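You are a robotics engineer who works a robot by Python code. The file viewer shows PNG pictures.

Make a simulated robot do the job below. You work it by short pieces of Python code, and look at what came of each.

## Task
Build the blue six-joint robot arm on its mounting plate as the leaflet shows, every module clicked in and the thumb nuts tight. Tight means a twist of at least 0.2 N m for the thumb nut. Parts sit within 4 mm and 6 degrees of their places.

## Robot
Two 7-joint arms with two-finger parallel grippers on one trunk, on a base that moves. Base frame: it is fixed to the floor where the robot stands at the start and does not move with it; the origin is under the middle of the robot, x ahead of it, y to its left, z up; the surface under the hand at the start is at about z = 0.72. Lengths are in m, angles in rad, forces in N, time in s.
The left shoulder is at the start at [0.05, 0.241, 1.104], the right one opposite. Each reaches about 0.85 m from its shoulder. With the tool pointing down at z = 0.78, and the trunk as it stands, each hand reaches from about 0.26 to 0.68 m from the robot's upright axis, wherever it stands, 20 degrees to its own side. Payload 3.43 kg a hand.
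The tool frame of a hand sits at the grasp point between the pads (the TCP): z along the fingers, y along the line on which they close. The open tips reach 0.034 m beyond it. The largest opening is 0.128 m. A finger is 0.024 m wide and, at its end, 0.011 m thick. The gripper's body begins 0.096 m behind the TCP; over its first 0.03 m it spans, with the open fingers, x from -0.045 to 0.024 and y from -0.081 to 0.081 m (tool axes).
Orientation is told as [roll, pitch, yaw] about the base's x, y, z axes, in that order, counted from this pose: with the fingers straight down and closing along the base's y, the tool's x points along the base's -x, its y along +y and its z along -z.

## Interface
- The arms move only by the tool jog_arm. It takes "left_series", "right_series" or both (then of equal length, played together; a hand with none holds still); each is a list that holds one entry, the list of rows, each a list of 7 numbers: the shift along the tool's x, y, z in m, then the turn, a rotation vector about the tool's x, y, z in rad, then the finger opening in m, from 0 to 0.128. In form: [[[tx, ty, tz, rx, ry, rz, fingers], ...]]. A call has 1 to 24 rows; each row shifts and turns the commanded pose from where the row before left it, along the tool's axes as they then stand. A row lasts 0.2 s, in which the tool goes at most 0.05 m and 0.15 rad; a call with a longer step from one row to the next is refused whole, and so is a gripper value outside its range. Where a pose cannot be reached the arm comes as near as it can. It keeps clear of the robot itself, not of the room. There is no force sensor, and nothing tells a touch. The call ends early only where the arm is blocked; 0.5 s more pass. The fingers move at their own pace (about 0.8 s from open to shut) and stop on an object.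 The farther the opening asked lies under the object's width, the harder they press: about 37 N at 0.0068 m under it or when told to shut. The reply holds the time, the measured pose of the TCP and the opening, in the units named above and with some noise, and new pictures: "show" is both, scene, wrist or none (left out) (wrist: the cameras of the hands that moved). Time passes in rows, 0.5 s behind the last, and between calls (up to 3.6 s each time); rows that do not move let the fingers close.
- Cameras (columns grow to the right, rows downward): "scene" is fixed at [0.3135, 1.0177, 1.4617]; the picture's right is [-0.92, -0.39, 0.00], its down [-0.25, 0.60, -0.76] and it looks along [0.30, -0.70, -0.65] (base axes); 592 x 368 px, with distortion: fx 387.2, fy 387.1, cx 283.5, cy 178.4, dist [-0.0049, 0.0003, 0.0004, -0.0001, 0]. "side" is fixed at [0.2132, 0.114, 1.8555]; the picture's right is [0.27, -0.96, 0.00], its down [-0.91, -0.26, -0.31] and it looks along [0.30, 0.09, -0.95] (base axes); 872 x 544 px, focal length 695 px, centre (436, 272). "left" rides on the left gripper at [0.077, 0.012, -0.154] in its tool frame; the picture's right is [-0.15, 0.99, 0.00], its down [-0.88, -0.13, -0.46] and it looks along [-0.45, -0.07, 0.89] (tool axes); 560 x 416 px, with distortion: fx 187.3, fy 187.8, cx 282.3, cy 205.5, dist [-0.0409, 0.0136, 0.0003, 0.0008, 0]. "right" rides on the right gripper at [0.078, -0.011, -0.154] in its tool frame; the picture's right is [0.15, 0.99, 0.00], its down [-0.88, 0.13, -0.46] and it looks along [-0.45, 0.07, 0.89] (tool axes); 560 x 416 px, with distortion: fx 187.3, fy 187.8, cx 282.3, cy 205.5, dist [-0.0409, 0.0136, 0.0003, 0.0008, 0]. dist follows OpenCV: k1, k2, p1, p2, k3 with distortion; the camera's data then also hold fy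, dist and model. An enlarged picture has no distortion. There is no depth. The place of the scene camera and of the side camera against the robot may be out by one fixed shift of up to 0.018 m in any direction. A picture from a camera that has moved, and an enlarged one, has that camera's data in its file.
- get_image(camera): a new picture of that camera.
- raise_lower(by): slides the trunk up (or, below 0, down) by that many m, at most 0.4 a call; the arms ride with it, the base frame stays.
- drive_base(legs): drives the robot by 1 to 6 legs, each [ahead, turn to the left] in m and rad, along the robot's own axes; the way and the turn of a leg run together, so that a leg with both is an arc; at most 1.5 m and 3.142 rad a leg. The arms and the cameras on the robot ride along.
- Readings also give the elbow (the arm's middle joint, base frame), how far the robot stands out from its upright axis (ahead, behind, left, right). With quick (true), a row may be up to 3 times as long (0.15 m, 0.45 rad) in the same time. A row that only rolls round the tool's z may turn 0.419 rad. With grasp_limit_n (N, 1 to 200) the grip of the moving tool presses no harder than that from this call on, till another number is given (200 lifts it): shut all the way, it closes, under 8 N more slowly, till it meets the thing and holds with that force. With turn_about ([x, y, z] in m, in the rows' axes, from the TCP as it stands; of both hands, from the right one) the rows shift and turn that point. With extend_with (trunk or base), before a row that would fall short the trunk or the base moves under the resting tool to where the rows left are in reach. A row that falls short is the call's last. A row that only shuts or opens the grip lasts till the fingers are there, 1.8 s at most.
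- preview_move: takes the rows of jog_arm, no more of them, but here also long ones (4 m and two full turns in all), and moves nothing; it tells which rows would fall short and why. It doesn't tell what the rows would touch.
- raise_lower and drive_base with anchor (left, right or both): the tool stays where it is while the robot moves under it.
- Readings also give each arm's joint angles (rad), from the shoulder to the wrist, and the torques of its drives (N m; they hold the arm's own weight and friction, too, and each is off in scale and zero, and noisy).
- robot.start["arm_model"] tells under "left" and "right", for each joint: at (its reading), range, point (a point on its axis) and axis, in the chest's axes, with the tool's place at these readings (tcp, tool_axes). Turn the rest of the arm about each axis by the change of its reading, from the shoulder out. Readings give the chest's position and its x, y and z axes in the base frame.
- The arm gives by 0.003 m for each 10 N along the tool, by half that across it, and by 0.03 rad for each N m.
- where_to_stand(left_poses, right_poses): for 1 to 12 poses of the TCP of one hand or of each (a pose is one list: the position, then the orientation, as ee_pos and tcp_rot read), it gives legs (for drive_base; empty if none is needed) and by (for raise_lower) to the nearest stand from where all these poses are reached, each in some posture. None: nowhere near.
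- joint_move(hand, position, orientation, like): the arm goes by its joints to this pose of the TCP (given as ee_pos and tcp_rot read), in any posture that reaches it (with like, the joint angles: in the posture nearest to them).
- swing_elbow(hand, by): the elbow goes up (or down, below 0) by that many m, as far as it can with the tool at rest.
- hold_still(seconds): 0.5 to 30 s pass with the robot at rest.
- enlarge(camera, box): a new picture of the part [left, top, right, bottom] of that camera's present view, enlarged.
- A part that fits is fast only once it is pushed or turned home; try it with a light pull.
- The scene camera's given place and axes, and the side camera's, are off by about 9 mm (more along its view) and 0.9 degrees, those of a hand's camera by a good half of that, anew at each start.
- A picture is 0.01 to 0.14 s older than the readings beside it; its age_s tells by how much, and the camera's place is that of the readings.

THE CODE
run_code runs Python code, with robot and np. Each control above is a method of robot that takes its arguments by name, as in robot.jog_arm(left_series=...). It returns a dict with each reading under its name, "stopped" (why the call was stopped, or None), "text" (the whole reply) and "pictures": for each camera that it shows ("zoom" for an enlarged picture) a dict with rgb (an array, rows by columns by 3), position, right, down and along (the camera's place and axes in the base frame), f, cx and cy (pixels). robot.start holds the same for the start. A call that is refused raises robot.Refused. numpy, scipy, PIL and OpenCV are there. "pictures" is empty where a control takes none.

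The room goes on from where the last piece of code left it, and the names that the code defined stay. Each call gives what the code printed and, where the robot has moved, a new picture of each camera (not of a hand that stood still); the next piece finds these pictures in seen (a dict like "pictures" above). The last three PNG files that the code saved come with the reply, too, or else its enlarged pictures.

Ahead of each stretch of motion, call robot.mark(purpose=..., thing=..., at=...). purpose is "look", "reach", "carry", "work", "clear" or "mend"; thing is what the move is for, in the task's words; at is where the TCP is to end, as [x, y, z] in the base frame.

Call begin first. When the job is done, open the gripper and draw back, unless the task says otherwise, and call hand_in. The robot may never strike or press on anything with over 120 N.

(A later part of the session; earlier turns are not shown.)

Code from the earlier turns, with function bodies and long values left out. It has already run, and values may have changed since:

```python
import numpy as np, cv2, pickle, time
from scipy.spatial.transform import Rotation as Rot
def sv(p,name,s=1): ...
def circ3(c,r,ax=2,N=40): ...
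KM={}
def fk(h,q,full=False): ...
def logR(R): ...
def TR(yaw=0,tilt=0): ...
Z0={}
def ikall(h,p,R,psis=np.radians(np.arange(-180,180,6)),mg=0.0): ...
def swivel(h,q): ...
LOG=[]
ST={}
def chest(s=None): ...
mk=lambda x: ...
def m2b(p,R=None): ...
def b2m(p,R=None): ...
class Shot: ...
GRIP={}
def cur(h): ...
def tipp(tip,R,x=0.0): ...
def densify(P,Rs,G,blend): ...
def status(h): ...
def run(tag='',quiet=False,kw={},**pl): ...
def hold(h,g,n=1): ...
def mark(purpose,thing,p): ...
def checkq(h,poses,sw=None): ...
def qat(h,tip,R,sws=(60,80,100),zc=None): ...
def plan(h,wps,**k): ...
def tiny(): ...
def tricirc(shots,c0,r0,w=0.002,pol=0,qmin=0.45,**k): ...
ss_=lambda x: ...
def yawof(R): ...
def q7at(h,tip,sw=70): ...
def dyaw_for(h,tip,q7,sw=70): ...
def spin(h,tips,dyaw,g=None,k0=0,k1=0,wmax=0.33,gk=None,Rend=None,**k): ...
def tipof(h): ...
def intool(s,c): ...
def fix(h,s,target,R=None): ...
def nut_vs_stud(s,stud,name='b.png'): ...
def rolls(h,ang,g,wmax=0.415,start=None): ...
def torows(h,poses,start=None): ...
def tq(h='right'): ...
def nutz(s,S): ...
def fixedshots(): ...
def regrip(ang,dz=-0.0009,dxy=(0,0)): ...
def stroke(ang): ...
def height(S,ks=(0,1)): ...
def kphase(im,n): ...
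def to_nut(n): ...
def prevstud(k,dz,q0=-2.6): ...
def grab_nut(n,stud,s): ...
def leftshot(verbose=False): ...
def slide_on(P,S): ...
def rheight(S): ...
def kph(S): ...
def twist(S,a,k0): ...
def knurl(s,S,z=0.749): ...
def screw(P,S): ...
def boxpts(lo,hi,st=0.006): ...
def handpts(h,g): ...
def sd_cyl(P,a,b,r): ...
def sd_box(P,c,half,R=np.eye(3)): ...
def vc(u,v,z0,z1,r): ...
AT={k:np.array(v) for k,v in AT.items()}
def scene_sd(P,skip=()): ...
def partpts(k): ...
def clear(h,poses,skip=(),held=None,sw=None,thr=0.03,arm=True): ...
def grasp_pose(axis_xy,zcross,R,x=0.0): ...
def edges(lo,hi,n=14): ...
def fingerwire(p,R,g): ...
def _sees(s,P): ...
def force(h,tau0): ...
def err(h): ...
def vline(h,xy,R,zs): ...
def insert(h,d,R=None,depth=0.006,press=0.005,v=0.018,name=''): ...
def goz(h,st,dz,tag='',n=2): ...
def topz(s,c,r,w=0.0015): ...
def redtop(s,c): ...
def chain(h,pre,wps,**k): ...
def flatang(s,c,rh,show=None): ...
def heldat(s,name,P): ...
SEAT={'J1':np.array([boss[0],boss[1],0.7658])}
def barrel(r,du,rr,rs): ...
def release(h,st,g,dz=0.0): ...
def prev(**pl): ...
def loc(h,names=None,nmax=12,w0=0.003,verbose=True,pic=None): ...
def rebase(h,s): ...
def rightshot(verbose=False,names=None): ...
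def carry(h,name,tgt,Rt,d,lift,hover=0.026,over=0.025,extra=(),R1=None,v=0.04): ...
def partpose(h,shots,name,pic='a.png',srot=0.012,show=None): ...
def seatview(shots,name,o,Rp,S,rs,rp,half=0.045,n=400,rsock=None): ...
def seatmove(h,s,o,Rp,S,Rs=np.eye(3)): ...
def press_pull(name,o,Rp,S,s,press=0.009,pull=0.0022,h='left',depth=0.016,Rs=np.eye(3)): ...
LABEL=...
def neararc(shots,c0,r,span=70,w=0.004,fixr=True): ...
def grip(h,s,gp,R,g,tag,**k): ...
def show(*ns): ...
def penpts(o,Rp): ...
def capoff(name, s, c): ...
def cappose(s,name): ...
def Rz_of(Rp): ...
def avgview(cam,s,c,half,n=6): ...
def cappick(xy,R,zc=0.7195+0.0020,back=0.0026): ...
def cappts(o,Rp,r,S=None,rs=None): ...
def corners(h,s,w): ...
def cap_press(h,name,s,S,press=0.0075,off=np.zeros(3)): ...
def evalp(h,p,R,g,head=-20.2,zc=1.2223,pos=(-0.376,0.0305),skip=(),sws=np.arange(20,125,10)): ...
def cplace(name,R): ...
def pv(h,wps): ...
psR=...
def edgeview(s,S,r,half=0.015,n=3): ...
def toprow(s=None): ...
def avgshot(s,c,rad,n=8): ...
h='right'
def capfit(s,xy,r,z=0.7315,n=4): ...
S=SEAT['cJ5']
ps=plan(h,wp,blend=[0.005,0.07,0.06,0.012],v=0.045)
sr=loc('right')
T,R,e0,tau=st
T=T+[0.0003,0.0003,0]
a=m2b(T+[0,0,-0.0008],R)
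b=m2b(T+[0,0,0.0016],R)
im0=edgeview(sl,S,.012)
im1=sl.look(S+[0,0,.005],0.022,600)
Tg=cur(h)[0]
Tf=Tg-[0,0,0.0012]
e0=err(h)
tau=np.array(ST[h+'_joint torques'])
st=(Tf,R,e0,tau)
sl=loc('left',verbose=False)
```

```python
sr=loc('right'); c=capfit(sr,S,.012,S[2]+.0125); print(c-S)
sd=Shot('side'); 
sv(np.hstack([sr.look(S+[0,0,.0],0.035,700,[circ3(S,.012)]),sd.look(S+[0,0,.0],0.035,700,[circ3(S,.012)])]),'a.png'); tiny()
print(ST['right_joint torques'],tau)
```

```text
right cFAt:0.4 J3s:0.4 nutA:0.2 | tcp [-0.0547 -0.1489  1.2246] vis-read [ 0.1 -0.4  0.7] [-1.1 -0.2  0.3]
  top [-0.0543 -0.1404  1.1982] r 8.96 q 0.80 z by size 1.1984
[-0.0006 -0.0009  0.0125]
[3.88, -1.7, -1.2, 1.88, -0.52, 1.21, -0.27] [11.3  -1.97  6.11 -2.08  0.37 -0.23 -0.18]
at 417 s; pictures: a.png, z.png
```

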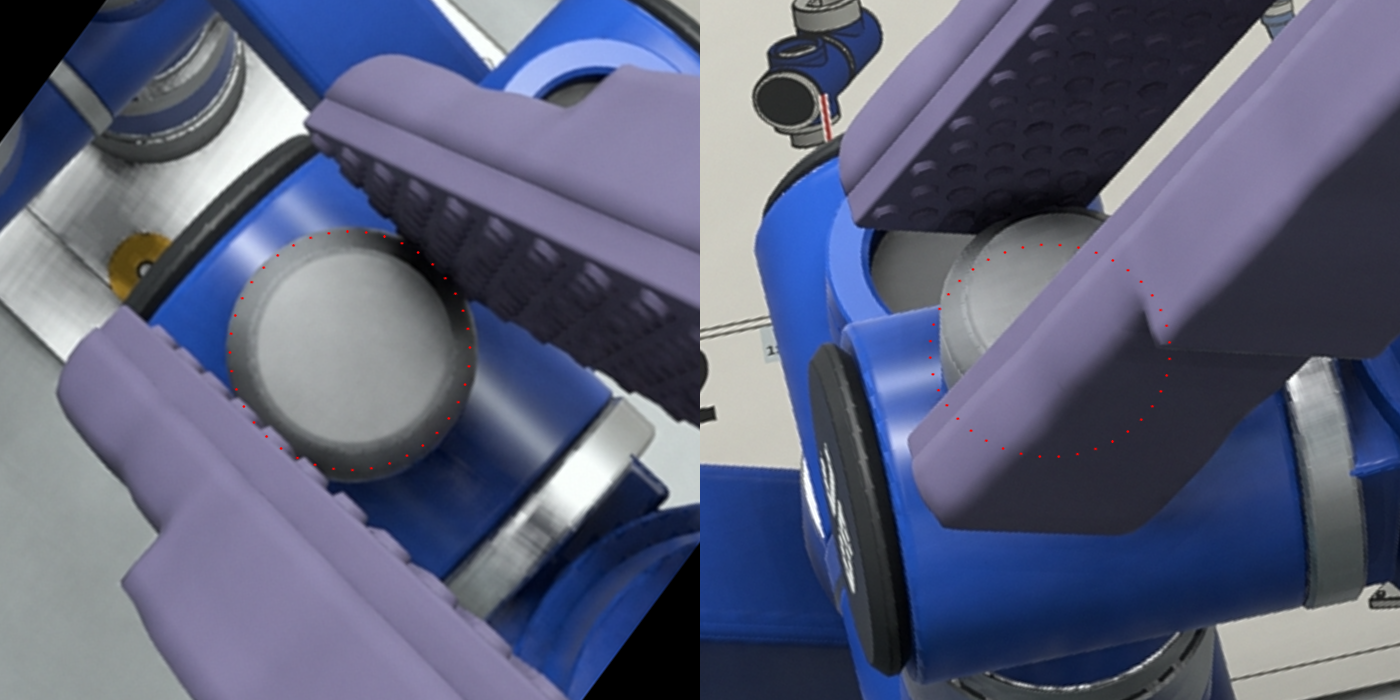

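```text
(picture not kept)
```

```python
Tf=Tf+[0.0011,0.0013,0]; st=(Tf,R,e0,tau)
mark('work',LABEL['cJ5'],Tf)
run('centre and press cJ5',right=vline(h,Tf,R,Tf[2]+np.array([-0.002,0.0008,-0.002,-0.005,-0.008])))
print('err change',np.round((err(h)-e0)*1e3,1),'force',np.round(force(h,tau),1),'hand from seat %.1f'%(((err(h)-e0)[2]-0.008)*1e3))
sl=loc('left',verbose=False); sr=loc('right'); c=capfit(sr,S,.012,S[2]+.012); print(c-S)
sv(np.hstack([sl.look(S+[0,0,.005],0.022,600),edgeview(sl,S,.012)]),'a.png'); tiny()
```

```text
right t=418.1 tcp [-0.0548 -0.1468  1.2239] err mm [-2.3 -1.3  6.6] mrad [ 9.1 -3.9 -3.3] grip 0.0222 q [ 1.68  0.58 -1.02  1.78 -1.04  1.72 -0.52] sw 70 chest 1.229
err change [-2.2 -0.7  9.3] force [ -0.1   1.8 -20.7] hand from seat 1.3
  right cFAt:0.6 J3s:0.7 nutA:0.2 | tcp [-0.0542 -0.1485  1.2245] vis-read [ 0.6 -1.7  0.6] [-1.4 -0.8  0.3]
  top [-0.0539 -0.1401  1.1977] r 8.98 q 0.78 z by size 1.1983
[-0.0002 -0.0006  0.012 ]
at 418 s; pictures: scene, side, a.png, z.png
```

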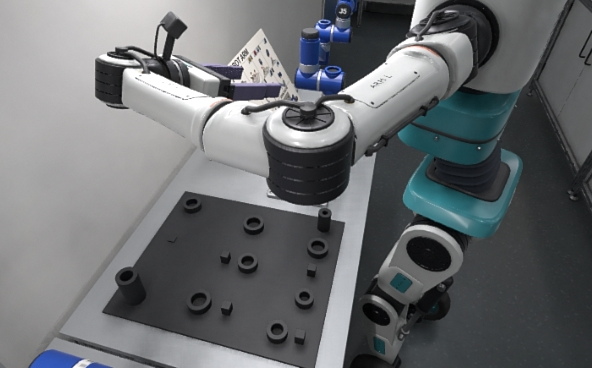

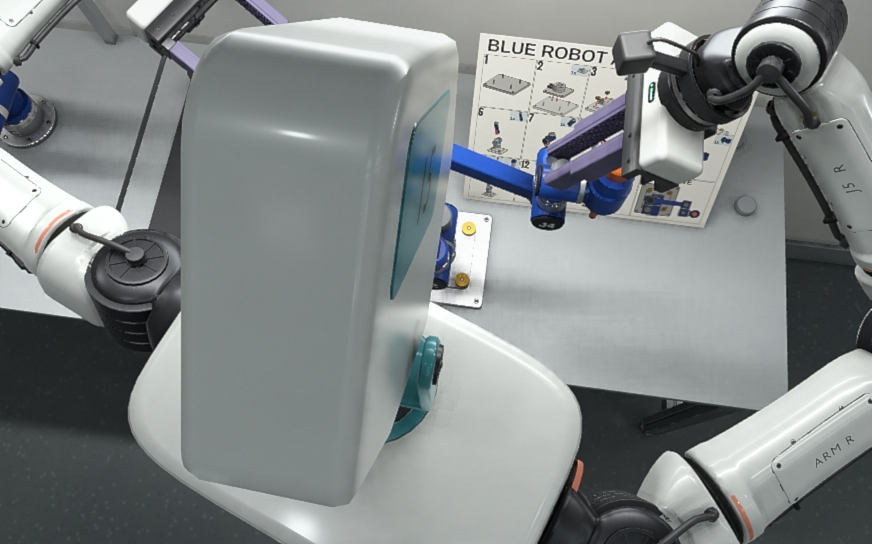

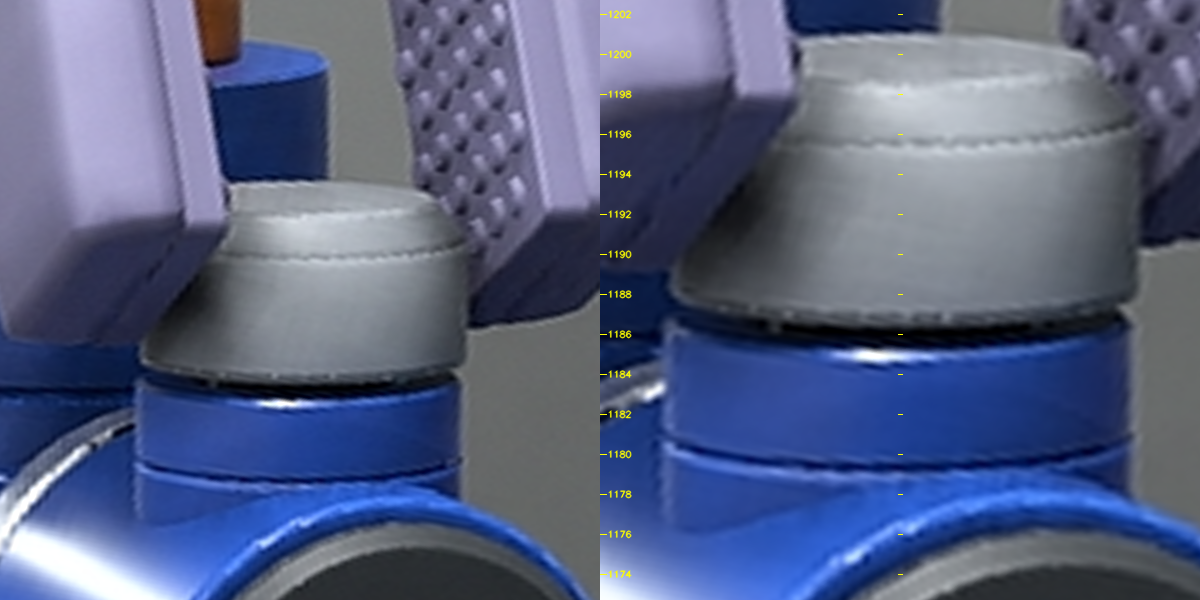

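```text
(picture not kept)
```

```python
mark('mend',LABEL['cJ5'],Tf+[0,0,0.012])
run('lift cJ5',right=vline(h,Tf,R,Tf[2]+np.array([-0.001,0.004,0.009,0.0125])))
sl=loc('left',verbose=False); sr=loc('right'); c=capfit(sr,S+[0,0,0.012],.012,S[2]+.0245); print(c-S)
sd=Shot('side')
sv(np.hstack([sl.look(S+[0,0,.008],0.022,700),sr.look(S+[0,0,.0],0.025,700,[circ3(S,.012)]),sd.look(S+[0,0,.005],0.025,700,[circ3(S,.012),circ3(c-[0,0,.003],.012)])]),'a.png'); tiny()
```

```text
right t=419.2 tcp [-0.0539 -0.1448  1.2354] err mm [-1.4  0.7 -2.4] mrad [ 2.6 -3.  -2.8] grip 0.0222 q [ 1.71  0.56 -1.01  1.75 -1.02  1.74 -0.51] sw 70 chest 1.228
  right cFAt:0.8 J3s:1.0 nutA:0.4 s_fr:0.4 | tcp [-0.0536 -0.146   1.2356] vis-read [ 0.2 -1.2  0.2] [-0.2  0.7  0.2]
  top [-0.0534 -0.1383  1.2102] r 9.35 q 0.78 z by size 1.2188
[0.0003 0.0012 0.0245]
at 419 s; pictures: scene, right, side, z.png
```

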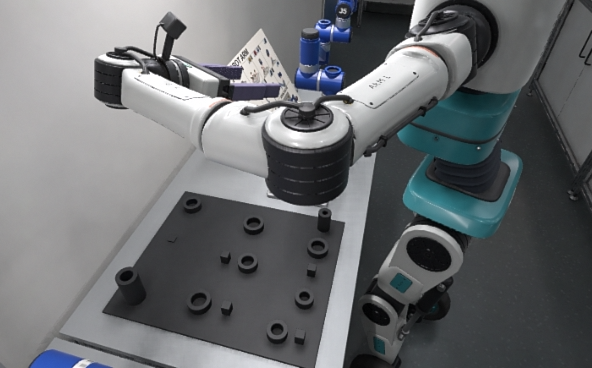

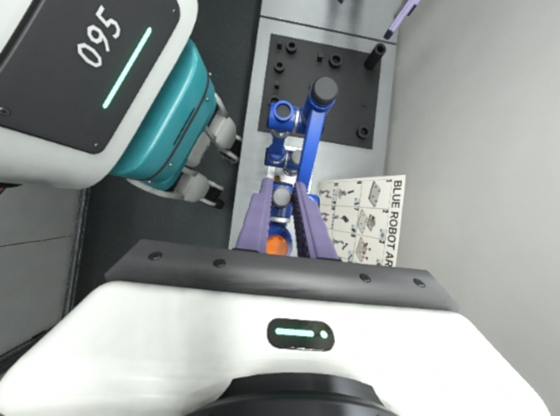

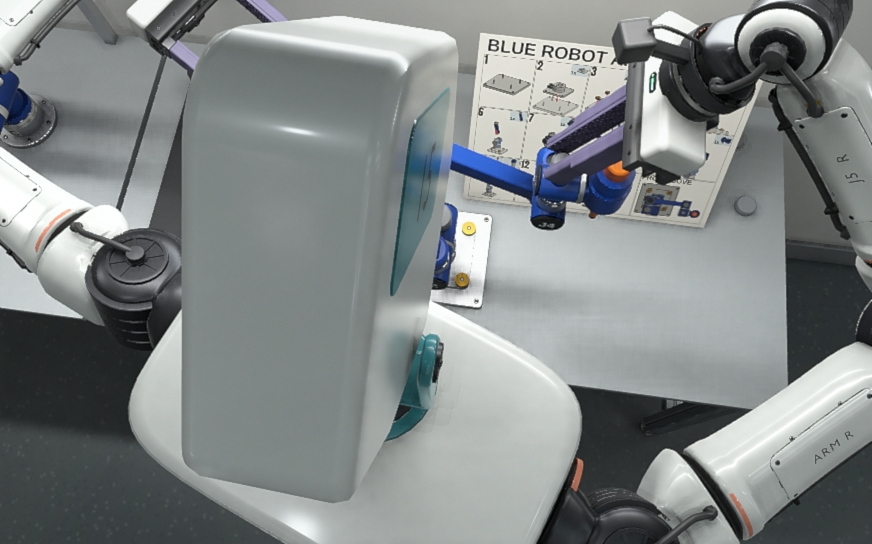

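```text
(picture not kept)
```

View /workdir/runs/start0/a.png

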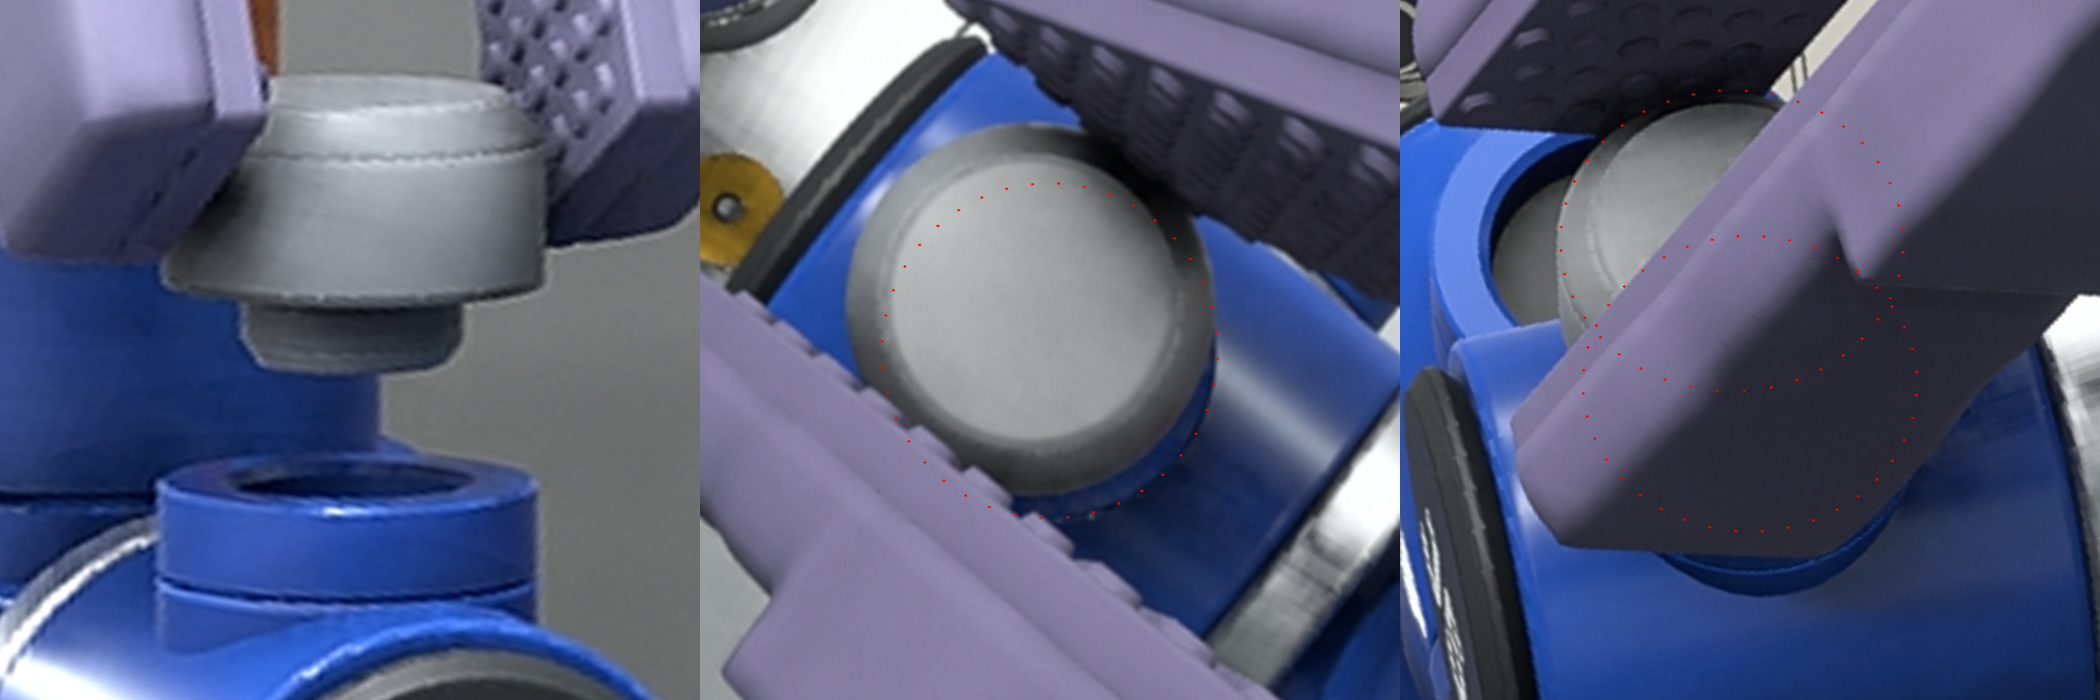

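```python
Tf=Tf+[-0.0001,-0.0012,0]; e0=err(h); tau=np.array(ST[h+'_joint torques'])
mark('work',LABEL['cJ5'],Tf)
run('lower cJ5',right=vline(h,Tf,R,Tf[2]+np.array([0.009,0.0065,0.0045,0.003])))
print('err change',np.round((err(h)-e0)*1e3,1),'force',np.round(force(h,tau),1))
sl=loc('left',verbose=False); sr=loc('right'); c=capfit(sr,S,.012,S[2]+.0152); print(c-S)
sv(np.hstack([sl.look(S+[0,0,.005],0.022,600),edgeview(sl,S,.012),sr.look(S+[0,0,.0],0.025,600,[circ3(S,.012)])]),'a.png'); tiny()
```

```text
right t=420.3 tcp [-0.0532 -0.1466  1.2261] err mm [-0.6  0.2 -2.2] mrad [ 3.2 -2.8 -2.3] grip 0.0222 q [ 1.69  0.57 -1.02  1.77 -1.04  1.73 -0.52] sw 70 chest 1.228
err change [ 0.7 -0.5  0.2] force [-1.6 -1.2 -1.1]
  right cFAt:0.4 J3s:1.5 s_fl:0.6 | tcp [-0.0534 -0.1483  1.2268] vis-read [-0.2 -1.8  0.7] [-1.  -3.5 -0.5]
  top [-0.0531 -0.1401  1.2009] r 8.93 q 0.80 z by size 1.2004
[ 0.0006 -0.0006  0.0152]
at 420 s; pictures: scene, right, side, a.png, z.png
```

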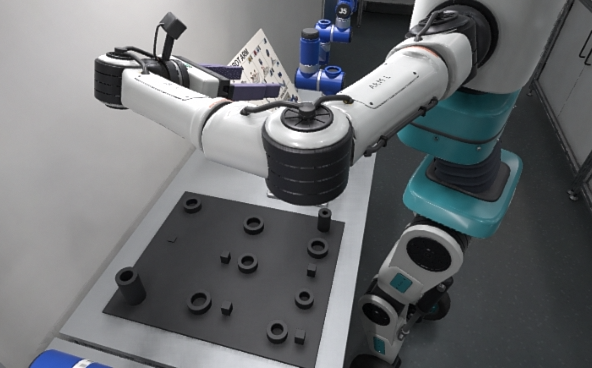

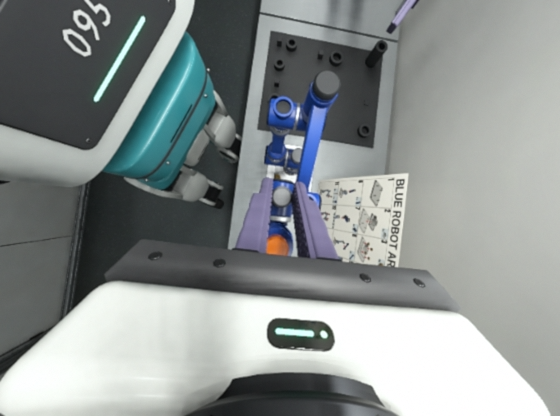

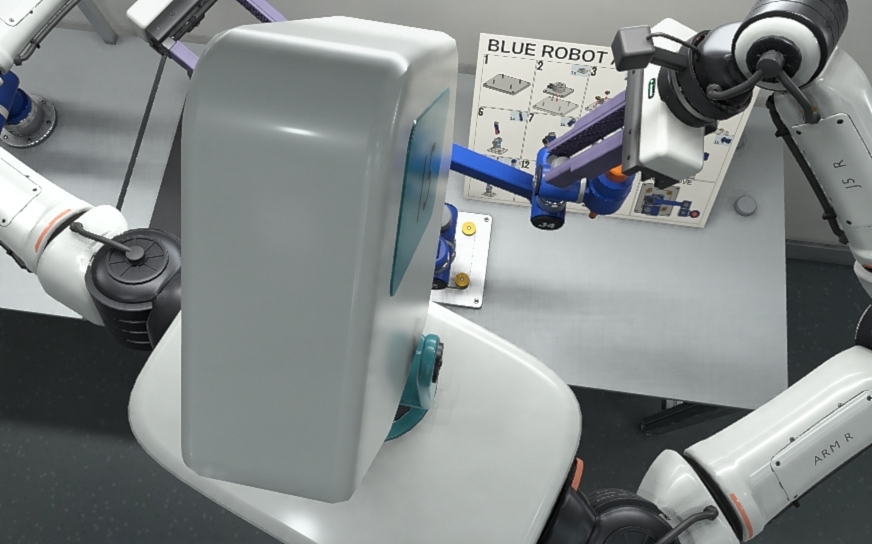

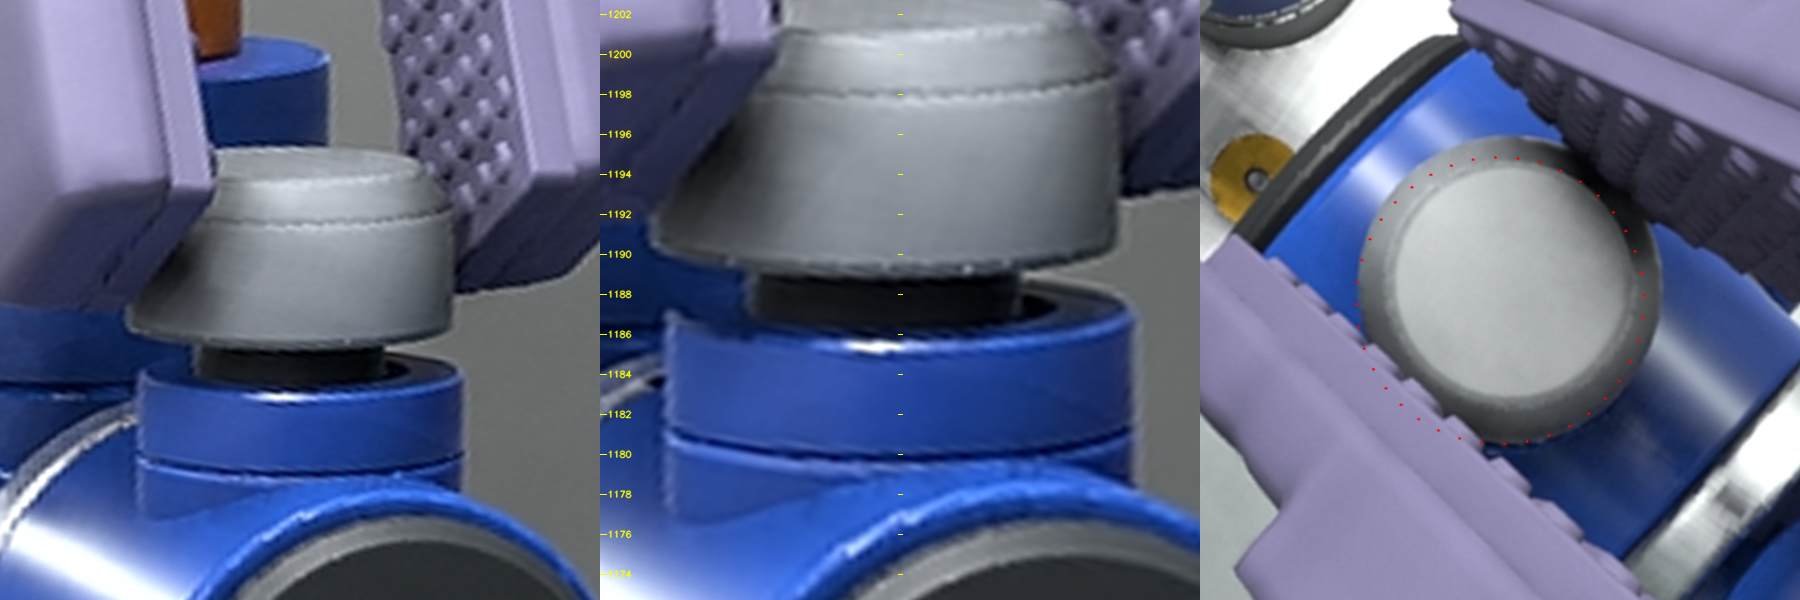

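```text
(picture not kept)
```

```python
def slant(h,T,R,zs,k,z0=0.0012): return [(*m2b(T+[k[0]*max(0,z0-z),k[1]*max(0,z0-z),z],R),GRIP[h]) for z in zs]
Tf=Tf+[-0.0005,0.0004,0]; e0=err(h); tau=np.array(ST[h+'_joint torques']); st=(Tf,R,e0,tau)
run('press cJ5',right=slant(h,Tf,R,[0.0018,0.0005,-0.0012,-0.003,-0.005,-0.007],(0.08,0.1)))
print('err change',np.round((err(h)-e0)*1e3,1),'force',np.round(force(h,tau),1),'hand from seat %.1f'%(((err(h)-e0)[2]-0.007)*1e3))
sl=loc('left',verbose=False)
sv(np.hstack([sl.look(S+[0,0,.005],0.022,600),edgeview(sl,S,.012)]),'a.png'); tiny()
```

```text
right t=421.6 tcp [-0.0542 -0.1473  1.224 ] err mm [-1.8 -1.8  5.8] mrad [ 7.3 -5.3 -3.1] grip 0.0222 q [ 1.68  0.58 -1.02  1.78 -1.04  1.72 -0.52] sw 70 chest 1.230
err change [-1.2 -2.   7.9] force [  1.8   4.5 -14.4] hand from seat 0.9
at 422 s; pictures: scene, right, side, a.png, z.png
```

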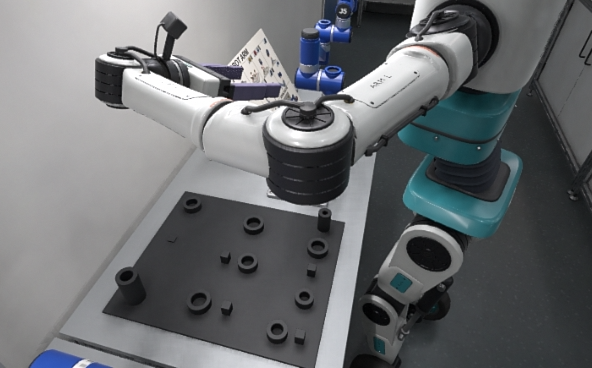

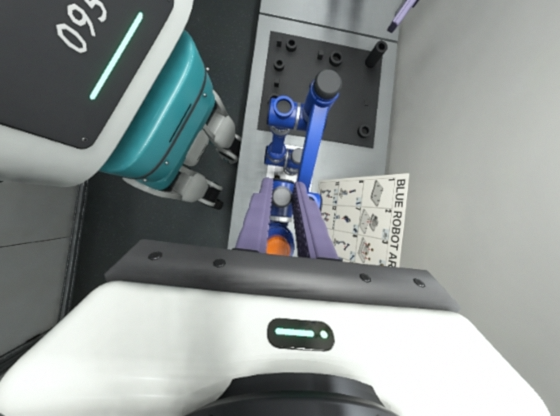

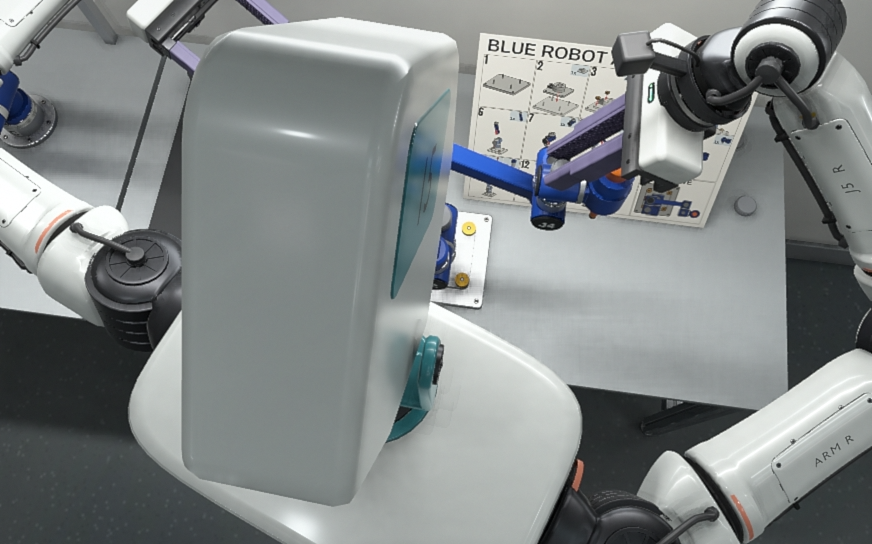

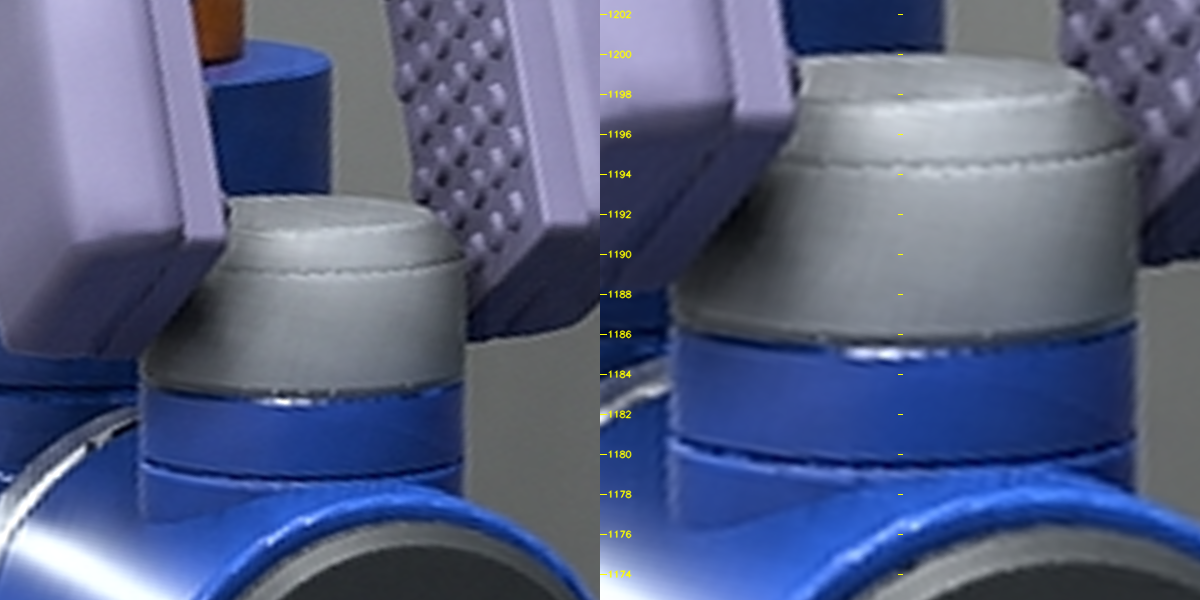

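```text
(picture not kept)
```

```python
mark('work',LABEL['cJ5'],Tf+[0,0,0.001])
goz(h,st,0.0011,'pull',3); status(h)
sl=loc('left',verbose=False)
sv(np.hstack([sl.look(S+[0,0,.005],0.022,600),edgeview(sl,S,.012)]),'a.png'); tiny()
```

```text
pull dz 1.1: tcp at 0.3 mm from seat, err change mm [ 0.  -0.1 -0.8] force [-0.1  0.1  2.5] grip 0.0222
right t=422.4 tcp [-0.0537 -0.1463  1.2234] err mm [-0.6  0.  -2.9] mrad [ 5.6  0.8 -2.6] grip 0.0222 q [ 1.68  0.57 -1.02  1.78 -1.04  1.73 -0.51] sw 70 chest 1.228
at 422 s; pictures: scene, side, a.png, z.png
```

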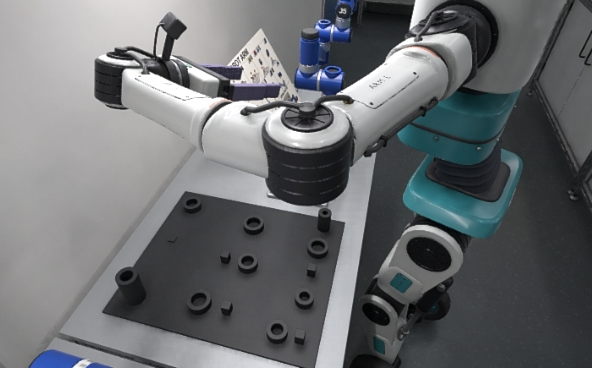

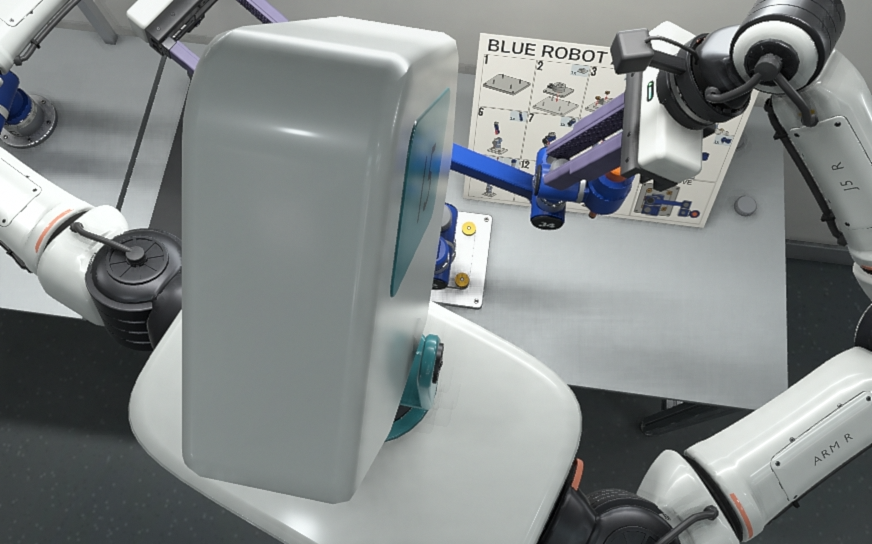

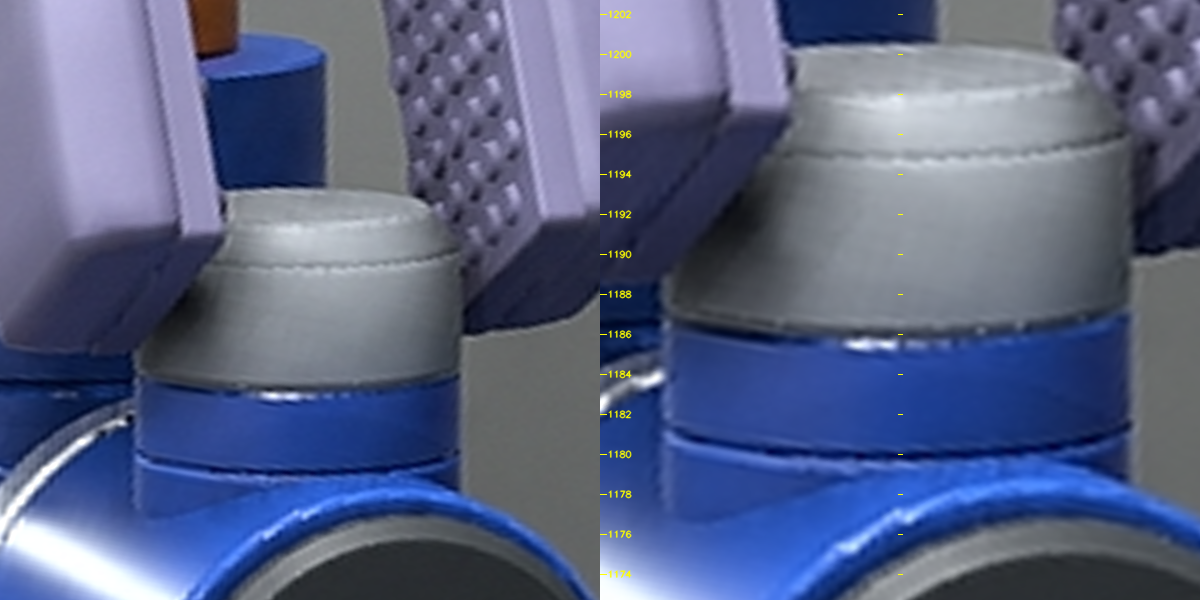

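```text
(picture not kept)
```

```python
mark('clear',LABEL['cJ5'],Tf)
run('release cJ5',right=release(h,st,0.038,-0.0005)); AT['cJ5']=SEAT['cJ5'].copy()
sl=loc('left',verbose=False); sv(np.hstack([sl.look(S+[0,0,.005],0.022,500),edgeview(sl,S,.012)[:500]]),'a.png'); tiny()
AT['cJ3'][:2]=[0.1616,-0.5182]
for tilt in (-26,-30):
  for yaw in (-140,-150,-160,-170):
    Rk=TR(-185,tilt); Rl=TR(yaw,tilt); a=cappick(AT['cJ3'],Rk); b=cplace('cJ3',Rl)
    print(tilt,yaw,pv('right',[([0.04,-0.25,1.25],TR(-110,tilt)),(a+[-0.06,0,0.12],TR(-185,tilt)),(a,Rk),(a+[-0.05,0,0.15],Rk),([-0.02,-0.33,1.25],TR(-150,tilt)),([-0.05,-0.15,1.30],TR(-150,tilt)),(b+[0,0,0.10],Rl),(b,Rl),(b-[0,0,0.008],Rl)])[:300])
```

```text
right t=423.3 tcp [-0.054  -0.1465  1.2226] err mm [-0.9 -0.2 -2.1] mrad [ 5.7 -0.3 -2.4] grip 0.0381 q [ 1.68  0.57 -1.02  1.78 -1.04  1.73 -0.52] sw 70 chest 1.228
-26 -140 right hand would fall short: row 7, 8 (row 7: the arm would meet the robot's body; short by 0.018 m and 0.017 rad; another posture of the arm reaches the last pose; with extend_with the robot looks for a place from which the rows are in reach)
-26 -150 right hand would fall short: row 7, 8, 9 (row 7: the arm would meet the robot's body; short by 0.043 m and 0.0 rad; another posture of the arm reaches the last pose; with extend_with the robot looks for a place from which the rows are in reach)
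-26 -160 right hand would fall short: row 7, 8, 9 (row 7: the arm would meet the robot's body; short by 0.06 m and 0.07 rad; another posture of the arm reaches the last pose; with extend_with the robot looks for a place from which the rows are in reach)
-26 -170 right hand would fall short: row 7, 8, 9 (row 7: the arm would meet the robot's body; short by 0.072 m and 0.14 rad; another posture of the arm reaches the last pose; with extend_with the robot looks for a place from which the rows are in reach)
-30 -140 right hand would fall short: row 7 (row 7: the arm would meet the robot's body; short by 0.015 m and 0.017 rad; another posture of the arm reaches the last pose; with extend_with the robot looks for a place from which the rows are in reach)
-30 -150 right hand would fall short: row 7, 8, 9 (row 7: the arm would meet the robot's body; short by 0.038 m and 0.0 rad; another posture of the arm reaches the last pose; with extend_with the robot looks for a place from which the rows are in reach)
-30 -160 right hand would fall short: row 7, 8, 9 (row 7: the arm would meet the robot's body; short by 0.057 m and 0.035 rad; another posture of the arm reaches the last pose; with extend_with the robot looks for a place from which the rows are in reach)
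-30 -170 right hand would fall short: row 7, 8, 9 (row 7: the arm would meet the robot's body; short by 0.071 m and 0.122 rad; another posture of the arm reaches the last pose; with extend_with the robot looks for a place from which the rows are in reach)
at 423 s; pictures: scene, right, side, a.png, z.png
```

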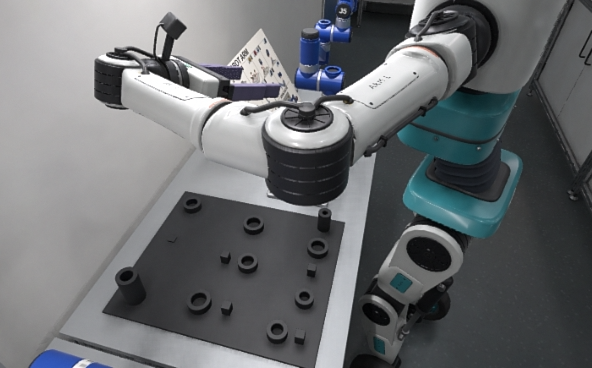

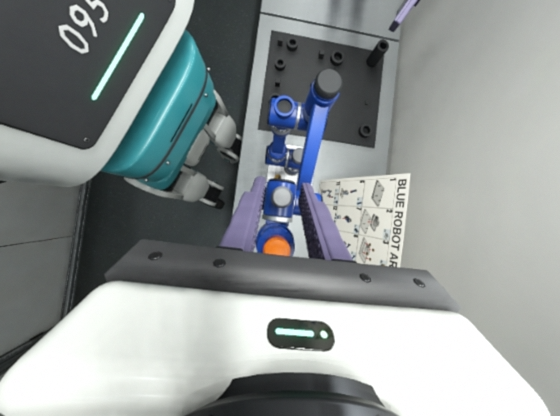

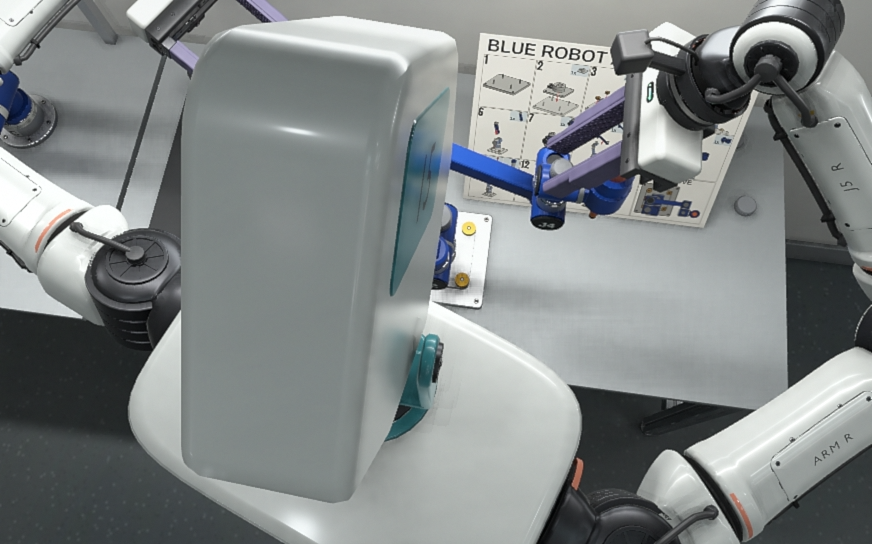

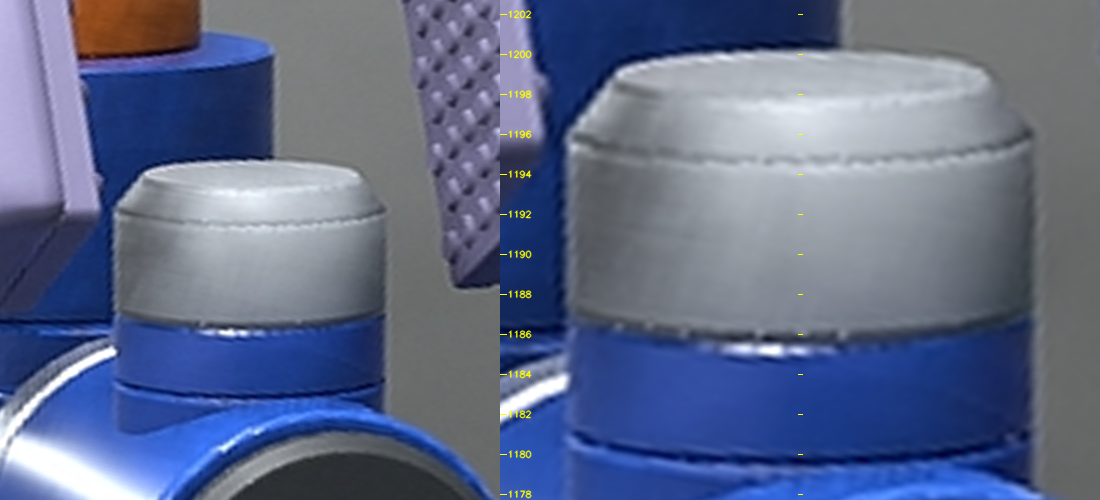

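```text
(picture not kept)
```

```python
def emul(h,q,poses,c=None,Rc=None,W=np.ones(7)):
    """least-change joint path along poses (map frame); returns q's"""
    if c is None: c,Rc=b2m(*chest())
    q=np.array(q,float); out=[]; rg=KM[h]['rg']
    for p,R in poses:
        pt,Rt=Rc.T@(p-c),Rc.T@R
        for it in range(60):
            p0,R0,J,P=fk(h,q,True); e=np.r_[pt-p0,logR(Rt@R0.T)]; n=max(np.linalg.norm(e[:3])/0.01,np.linalg.norm(e[3:])/0.04,1)
            Jw=J/W; q=np.clip(q+(Jw.T@np.linalg.solve(Jw@Jw.T+1e-5*np.eye(6),e/n))/W,rg[:,0],rg[:,1])
            if np.abs(e).max()<1e-4: break
        out.append((q.copy(),np.linalg.norm(e[:3])))
    return out
tags=[t for t,s in LOG]
for hh,t0,t1,pp in [('right','grip cJ5','carry cJ5',ps),('right','release cFA','to cJ5',psR)]:
    i1=len(tags)-1-tags[::-1].index(t1); q0=LOG[i1-1][1][hh+'_joint angles']; q1=LOG[i1][1][hh+'_joint angles']
    o=emul(hh,q0,[b2m(p,R_) for p,R_,g in pp]); print(t1,np.round(q1,2),'sw %.0f'%np.degrees(swivel(hh,np.array(q1))),'emul',np.round(o[-1][0],2),'sw %.0f'%np.degrees(swivel(hh,o[-1][0])),'start sw %.0f'%np.degrees(swivel(hh,np.array(q0))))
```

```text
carry cJ5 [ 1.69  0.56 -1.    1.75 -1.03  1.75 -0.51] sw 69 emul [ 1.66  0.54 -0.95  1.75 -1.06  1.79 -0.49] sw 66 start sw 84
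to cJ5 [ 0.91  0.83 -1.22  1.19 -1.96  0.78  0.08] sw 84 emul [ 0.84  0.82 -1.1   1.19 -2.01  0.83  0.06] sw 79 start sw 79
at 423 s; pictures: none, as the robot has not moved
```

```python
c_now,Rc_now=b2m(*chest()); print(c_now,np.degrees(logR(Rc_now)))
def stand(head,zc=None,pos=None):
    return np.r_[c_now[:2] if pos is None else pos,c_now[2] if zc is None else zc],Rot.from_euler('z',head,degrees=True).as_matrix()
def asnow(wps,c,Rc): return [(c_now+Rc_now@Rc.T@(np.asarray(p)-c),Rc_now@Rc.T@R) for p,R in wps]
def armclear(h,q,c,Rc,skip=()):
    p,R,J,P=fk(h,q,True); S_=c+Rc@Z0[h]['S']; E=c+Rc@P[3]; W=c+Rc@(p-0.236*R[:,2]); t=np.linspace(0,1,25)[:,None]
    A=np.vstack([E+(W-E)*t,E+(S_-E)*t]); return min((round((d.min()-0.06)*1e3),n) for n,d in scene_sd(A,skip).items()),np.round(E,2)
for head in (-20,-10,0,10):
  c,Rc=stand(head)
  for tilt in (-10,-18):
    Rk=TR(-185,tilt); print('head',head,'tilt',tilt,'pick',evalp('right',cappick(AT['cJ3'],Rk),Rk,0.06,head,skip=('cJ3',))[-60:])
    for yaw in (-155,-170):
        Rl=TR(yaw,tilt); b=cplace('cJ3',Rl)
        t=pv('right',asnow([([-0.03,-0.15,1.30],TR(-150,tilt)),(b+[-0.005,-0.03,0.10],Rl),(b+[0,0,0.03],Rl),(b,Rl),(b-[0,0,0.008],Rl)],c,Rc))
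        o=[(int(round(np.degrees(x[0]))),armclear('right',x[1],c,Rc)[0][0],round(x[1][1],2),round(x[1][5],2)) for x in ikall('right',Rc.T@(b-c),Rc.T@Rl,np.radians([70,90,100,110,120]),0.03) if x[1][5]>0]
        print('    yaw',yaw,evalp('right',b,Rl,0.044,head,skip=('cJ3','J3'))[:22],'|',t[:110].replace('right hand would fall short',''),'\n        ',[tuple(float(y) for y in x) for x in o])
```

```text
[-0.3755  0.0313  1.2232] [ -0.0413  -0.0079 -20.2351]
head -20 tilt -10 pick no ik   hand 10 body-leaf self 478
    yaw -155 hand 4 finger-FA self  | every row is in reach 
         [(70.0, -17.0, -0.14, 1.96), (90.0, 36.0, -0.05, 1.68), (100.0, 65.0, -0.02, 1.54), (110.0, 91.0, -0.0, 1.41), (120.0, 114.0, -0.0, 1.28)]
    yaw -170 hand 10 finger-FA self | every row is in reach 
         [(90.0, 34.0, -0.08, 1.73), (100.0, 64.0, -0.05, 1.59), (110.0, 91.0, -0.03, 1.46), (120.0, 115.0, -0.03, 1.33)]
head -20 tilt -18 pick no ik   hand 21 finger-leaf self 449
    yaw -155 hand 5 finger-FA self  | : row 2 (row 2: the arm would meet the robot's body; short by 0.007 m and 0.0 rad;  
         [(70.0, -9.0, -0.09, 1.93), (90.0, 41.0, 0.01, 1.63), (100.0, 69.0, 0.04, 1.49), (110.0, 95.0, 0.06, 1.34), (120.0, 117.0, 0.06, 1.19)]
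    yaw -170 hand 11 finger-FA self | : row 2, 3 (row 2: the arm would meet the robot's body; short by 0.031 m and 0.07 r 
         [(90.0, 36.0, -0.05, 1.72), (100.0, 67.0, -0.02, 1.58), (110.0, 95.0, -0.0, 1.43), (120.0, 120.0, 0.0, 1.29)]
head -10 tilt -10 pick no ik   hand 10 body-leaf self 454
    yaw -155 hand 4 finger-FA self  | every row is in reach 
         [(90.0, 25.0, 0.12, 1.7), (100.0, 57.0, 0.15, 1.56), (110.0, 85.0, 0.16, 1.42), (120.0, 109.0, 0.15, 1.28)]
    yaw -170 hand 10 finger-FA self | every row is in reach 
         [(90.0, 23.0, 0.08, 1.75), (100.0, 56.0, 0.11, 1.61), (110.0, 85.0, 0.13, 1.47), (120.0, 110.0, 0.12, 1.33)]
head -10 tilt -18 pick m 104 leaf sw 80 (17) q [ 1.   0.6 -1.2  0.6 -1.8  0.9 -0.2]
    yaw -155 hand 5 finger-FA self  | every row is in reach 
         [(90.0, 27.0, 0.16, 1.67), (100.0, 58.0, 0.19, 1.52), (110.0, 86.0, 0.21, 1.37), (120.0, 110.0, 0.2, 1.22)]
    yaw -170 hand 11 finger-FA self | : row 2, 3, 4, 5 (row 2: the arm would meet the robot's body; short by 0.009 m and  
         [(90.0, 21.0, 0.09, 1.77), (100.0, 55.0, 0.12, 1.62), (110.0, 86.0, 0.14, 1.46), (120.0, 112.0, 0.14, 1.32)]
head 0 tilt -10 pick rm 80 leaf sw 80 (16) q [ 0.9  0.8 -1.   0.6 -1.8  1.1 -0.2]
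    yaw -155 hand 4 finger-FA self  | every row is in reach 
         [(90.0, 23.0, 0.28, 1.72), (100.0, 55.0, 0.31, 1.57), (110.0, 83.0, 0.32, 1.43), (120.0, 107.0, 0.31, 1.28)]
    yaw -170 hand 10 finger-FA self | every row is in reach 
         [(90.0, 21.0, 0.25, 1.77), (100.0, 52.0, 0.28, 1.62), (110.0, 82.0, 0.29, 1.48), (120.0, 108.0, 0.28, 1.34)]
head 0 tilt -18 pick m 104 leaf sw 80 (14) q [ 0.7  0.9 -0.9  0.9 -1.9  0.9 -0.1]
    yaw -155 hand 5 finger-FA self  | every row is in reach 
         [(90.0, 21.0, 0.31, 1.72), (100.0, 53.0, 0.34, 1.56), (110.0, 81.0, 0.36, 1.4), (120.0, 105.0, 0.35, 1.25)]
    yaw -170 hand 11 finger-FA self | every row is in reach 
         [(90.0, 16.0, 0.23, 1.81), (100.0, 50.0, 0.27, 1.65), (110.0, 81.0, 0.28, 1.5), (120.0, 108.0, 0.28, 1.35)]
head 10 tilt -10 pick rm 80 leaf sw 80 (15) q [ 0.5  1.1 -0.6  0.9 -1.9  1.1 -0.1]
    yaw -155 hand 4 finger-FA self  | every row is in reach 
         [(90.0, 7.0, 0.45, 1.74), (100.0, 36.0, 0.48, 1.59), (110.0, 63.0, 0.49, 1.44), (120.0, 87.0, 0.47, 1.29)]
    yaw -170 hand 10 finger-FA self | every row is in reach 
         [(90.0, 2.0, 0.41, 1.79), (100.0, 32.0, 0.45, 1.64), (110.0, 59.0, 0.45, 1.49), (120.0, 83.0, 0.44, 1.34)]
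head 10 tilt -18 pick m 104 leaf sw 80 (14) q [ 0.2  1.1 -0.3  1.1 -1.9  1.  -0. ]
    yaw -155 hand 5 finger-FA self  | every row is in reach 
         [(90.0, 6.0, 0.45, 1.76), (100.0, 36.0, 0.49, 1.6), (110.0, 64.0, 0.51, 1.44), (120.0, 88.0, 0.5, 1.28)]
    yaw -170 hand 11 finger-FA self | every row is in reach 
         [(90.0, -5.0, 0.37, 1.85), (100.0, 27.0, 0.41, 1.69), (110.0, 56.0, 0.43, 1.53), (120.0, 82.0, 0.42, 1.38)]
at 423 s; pictures: scene, side
```

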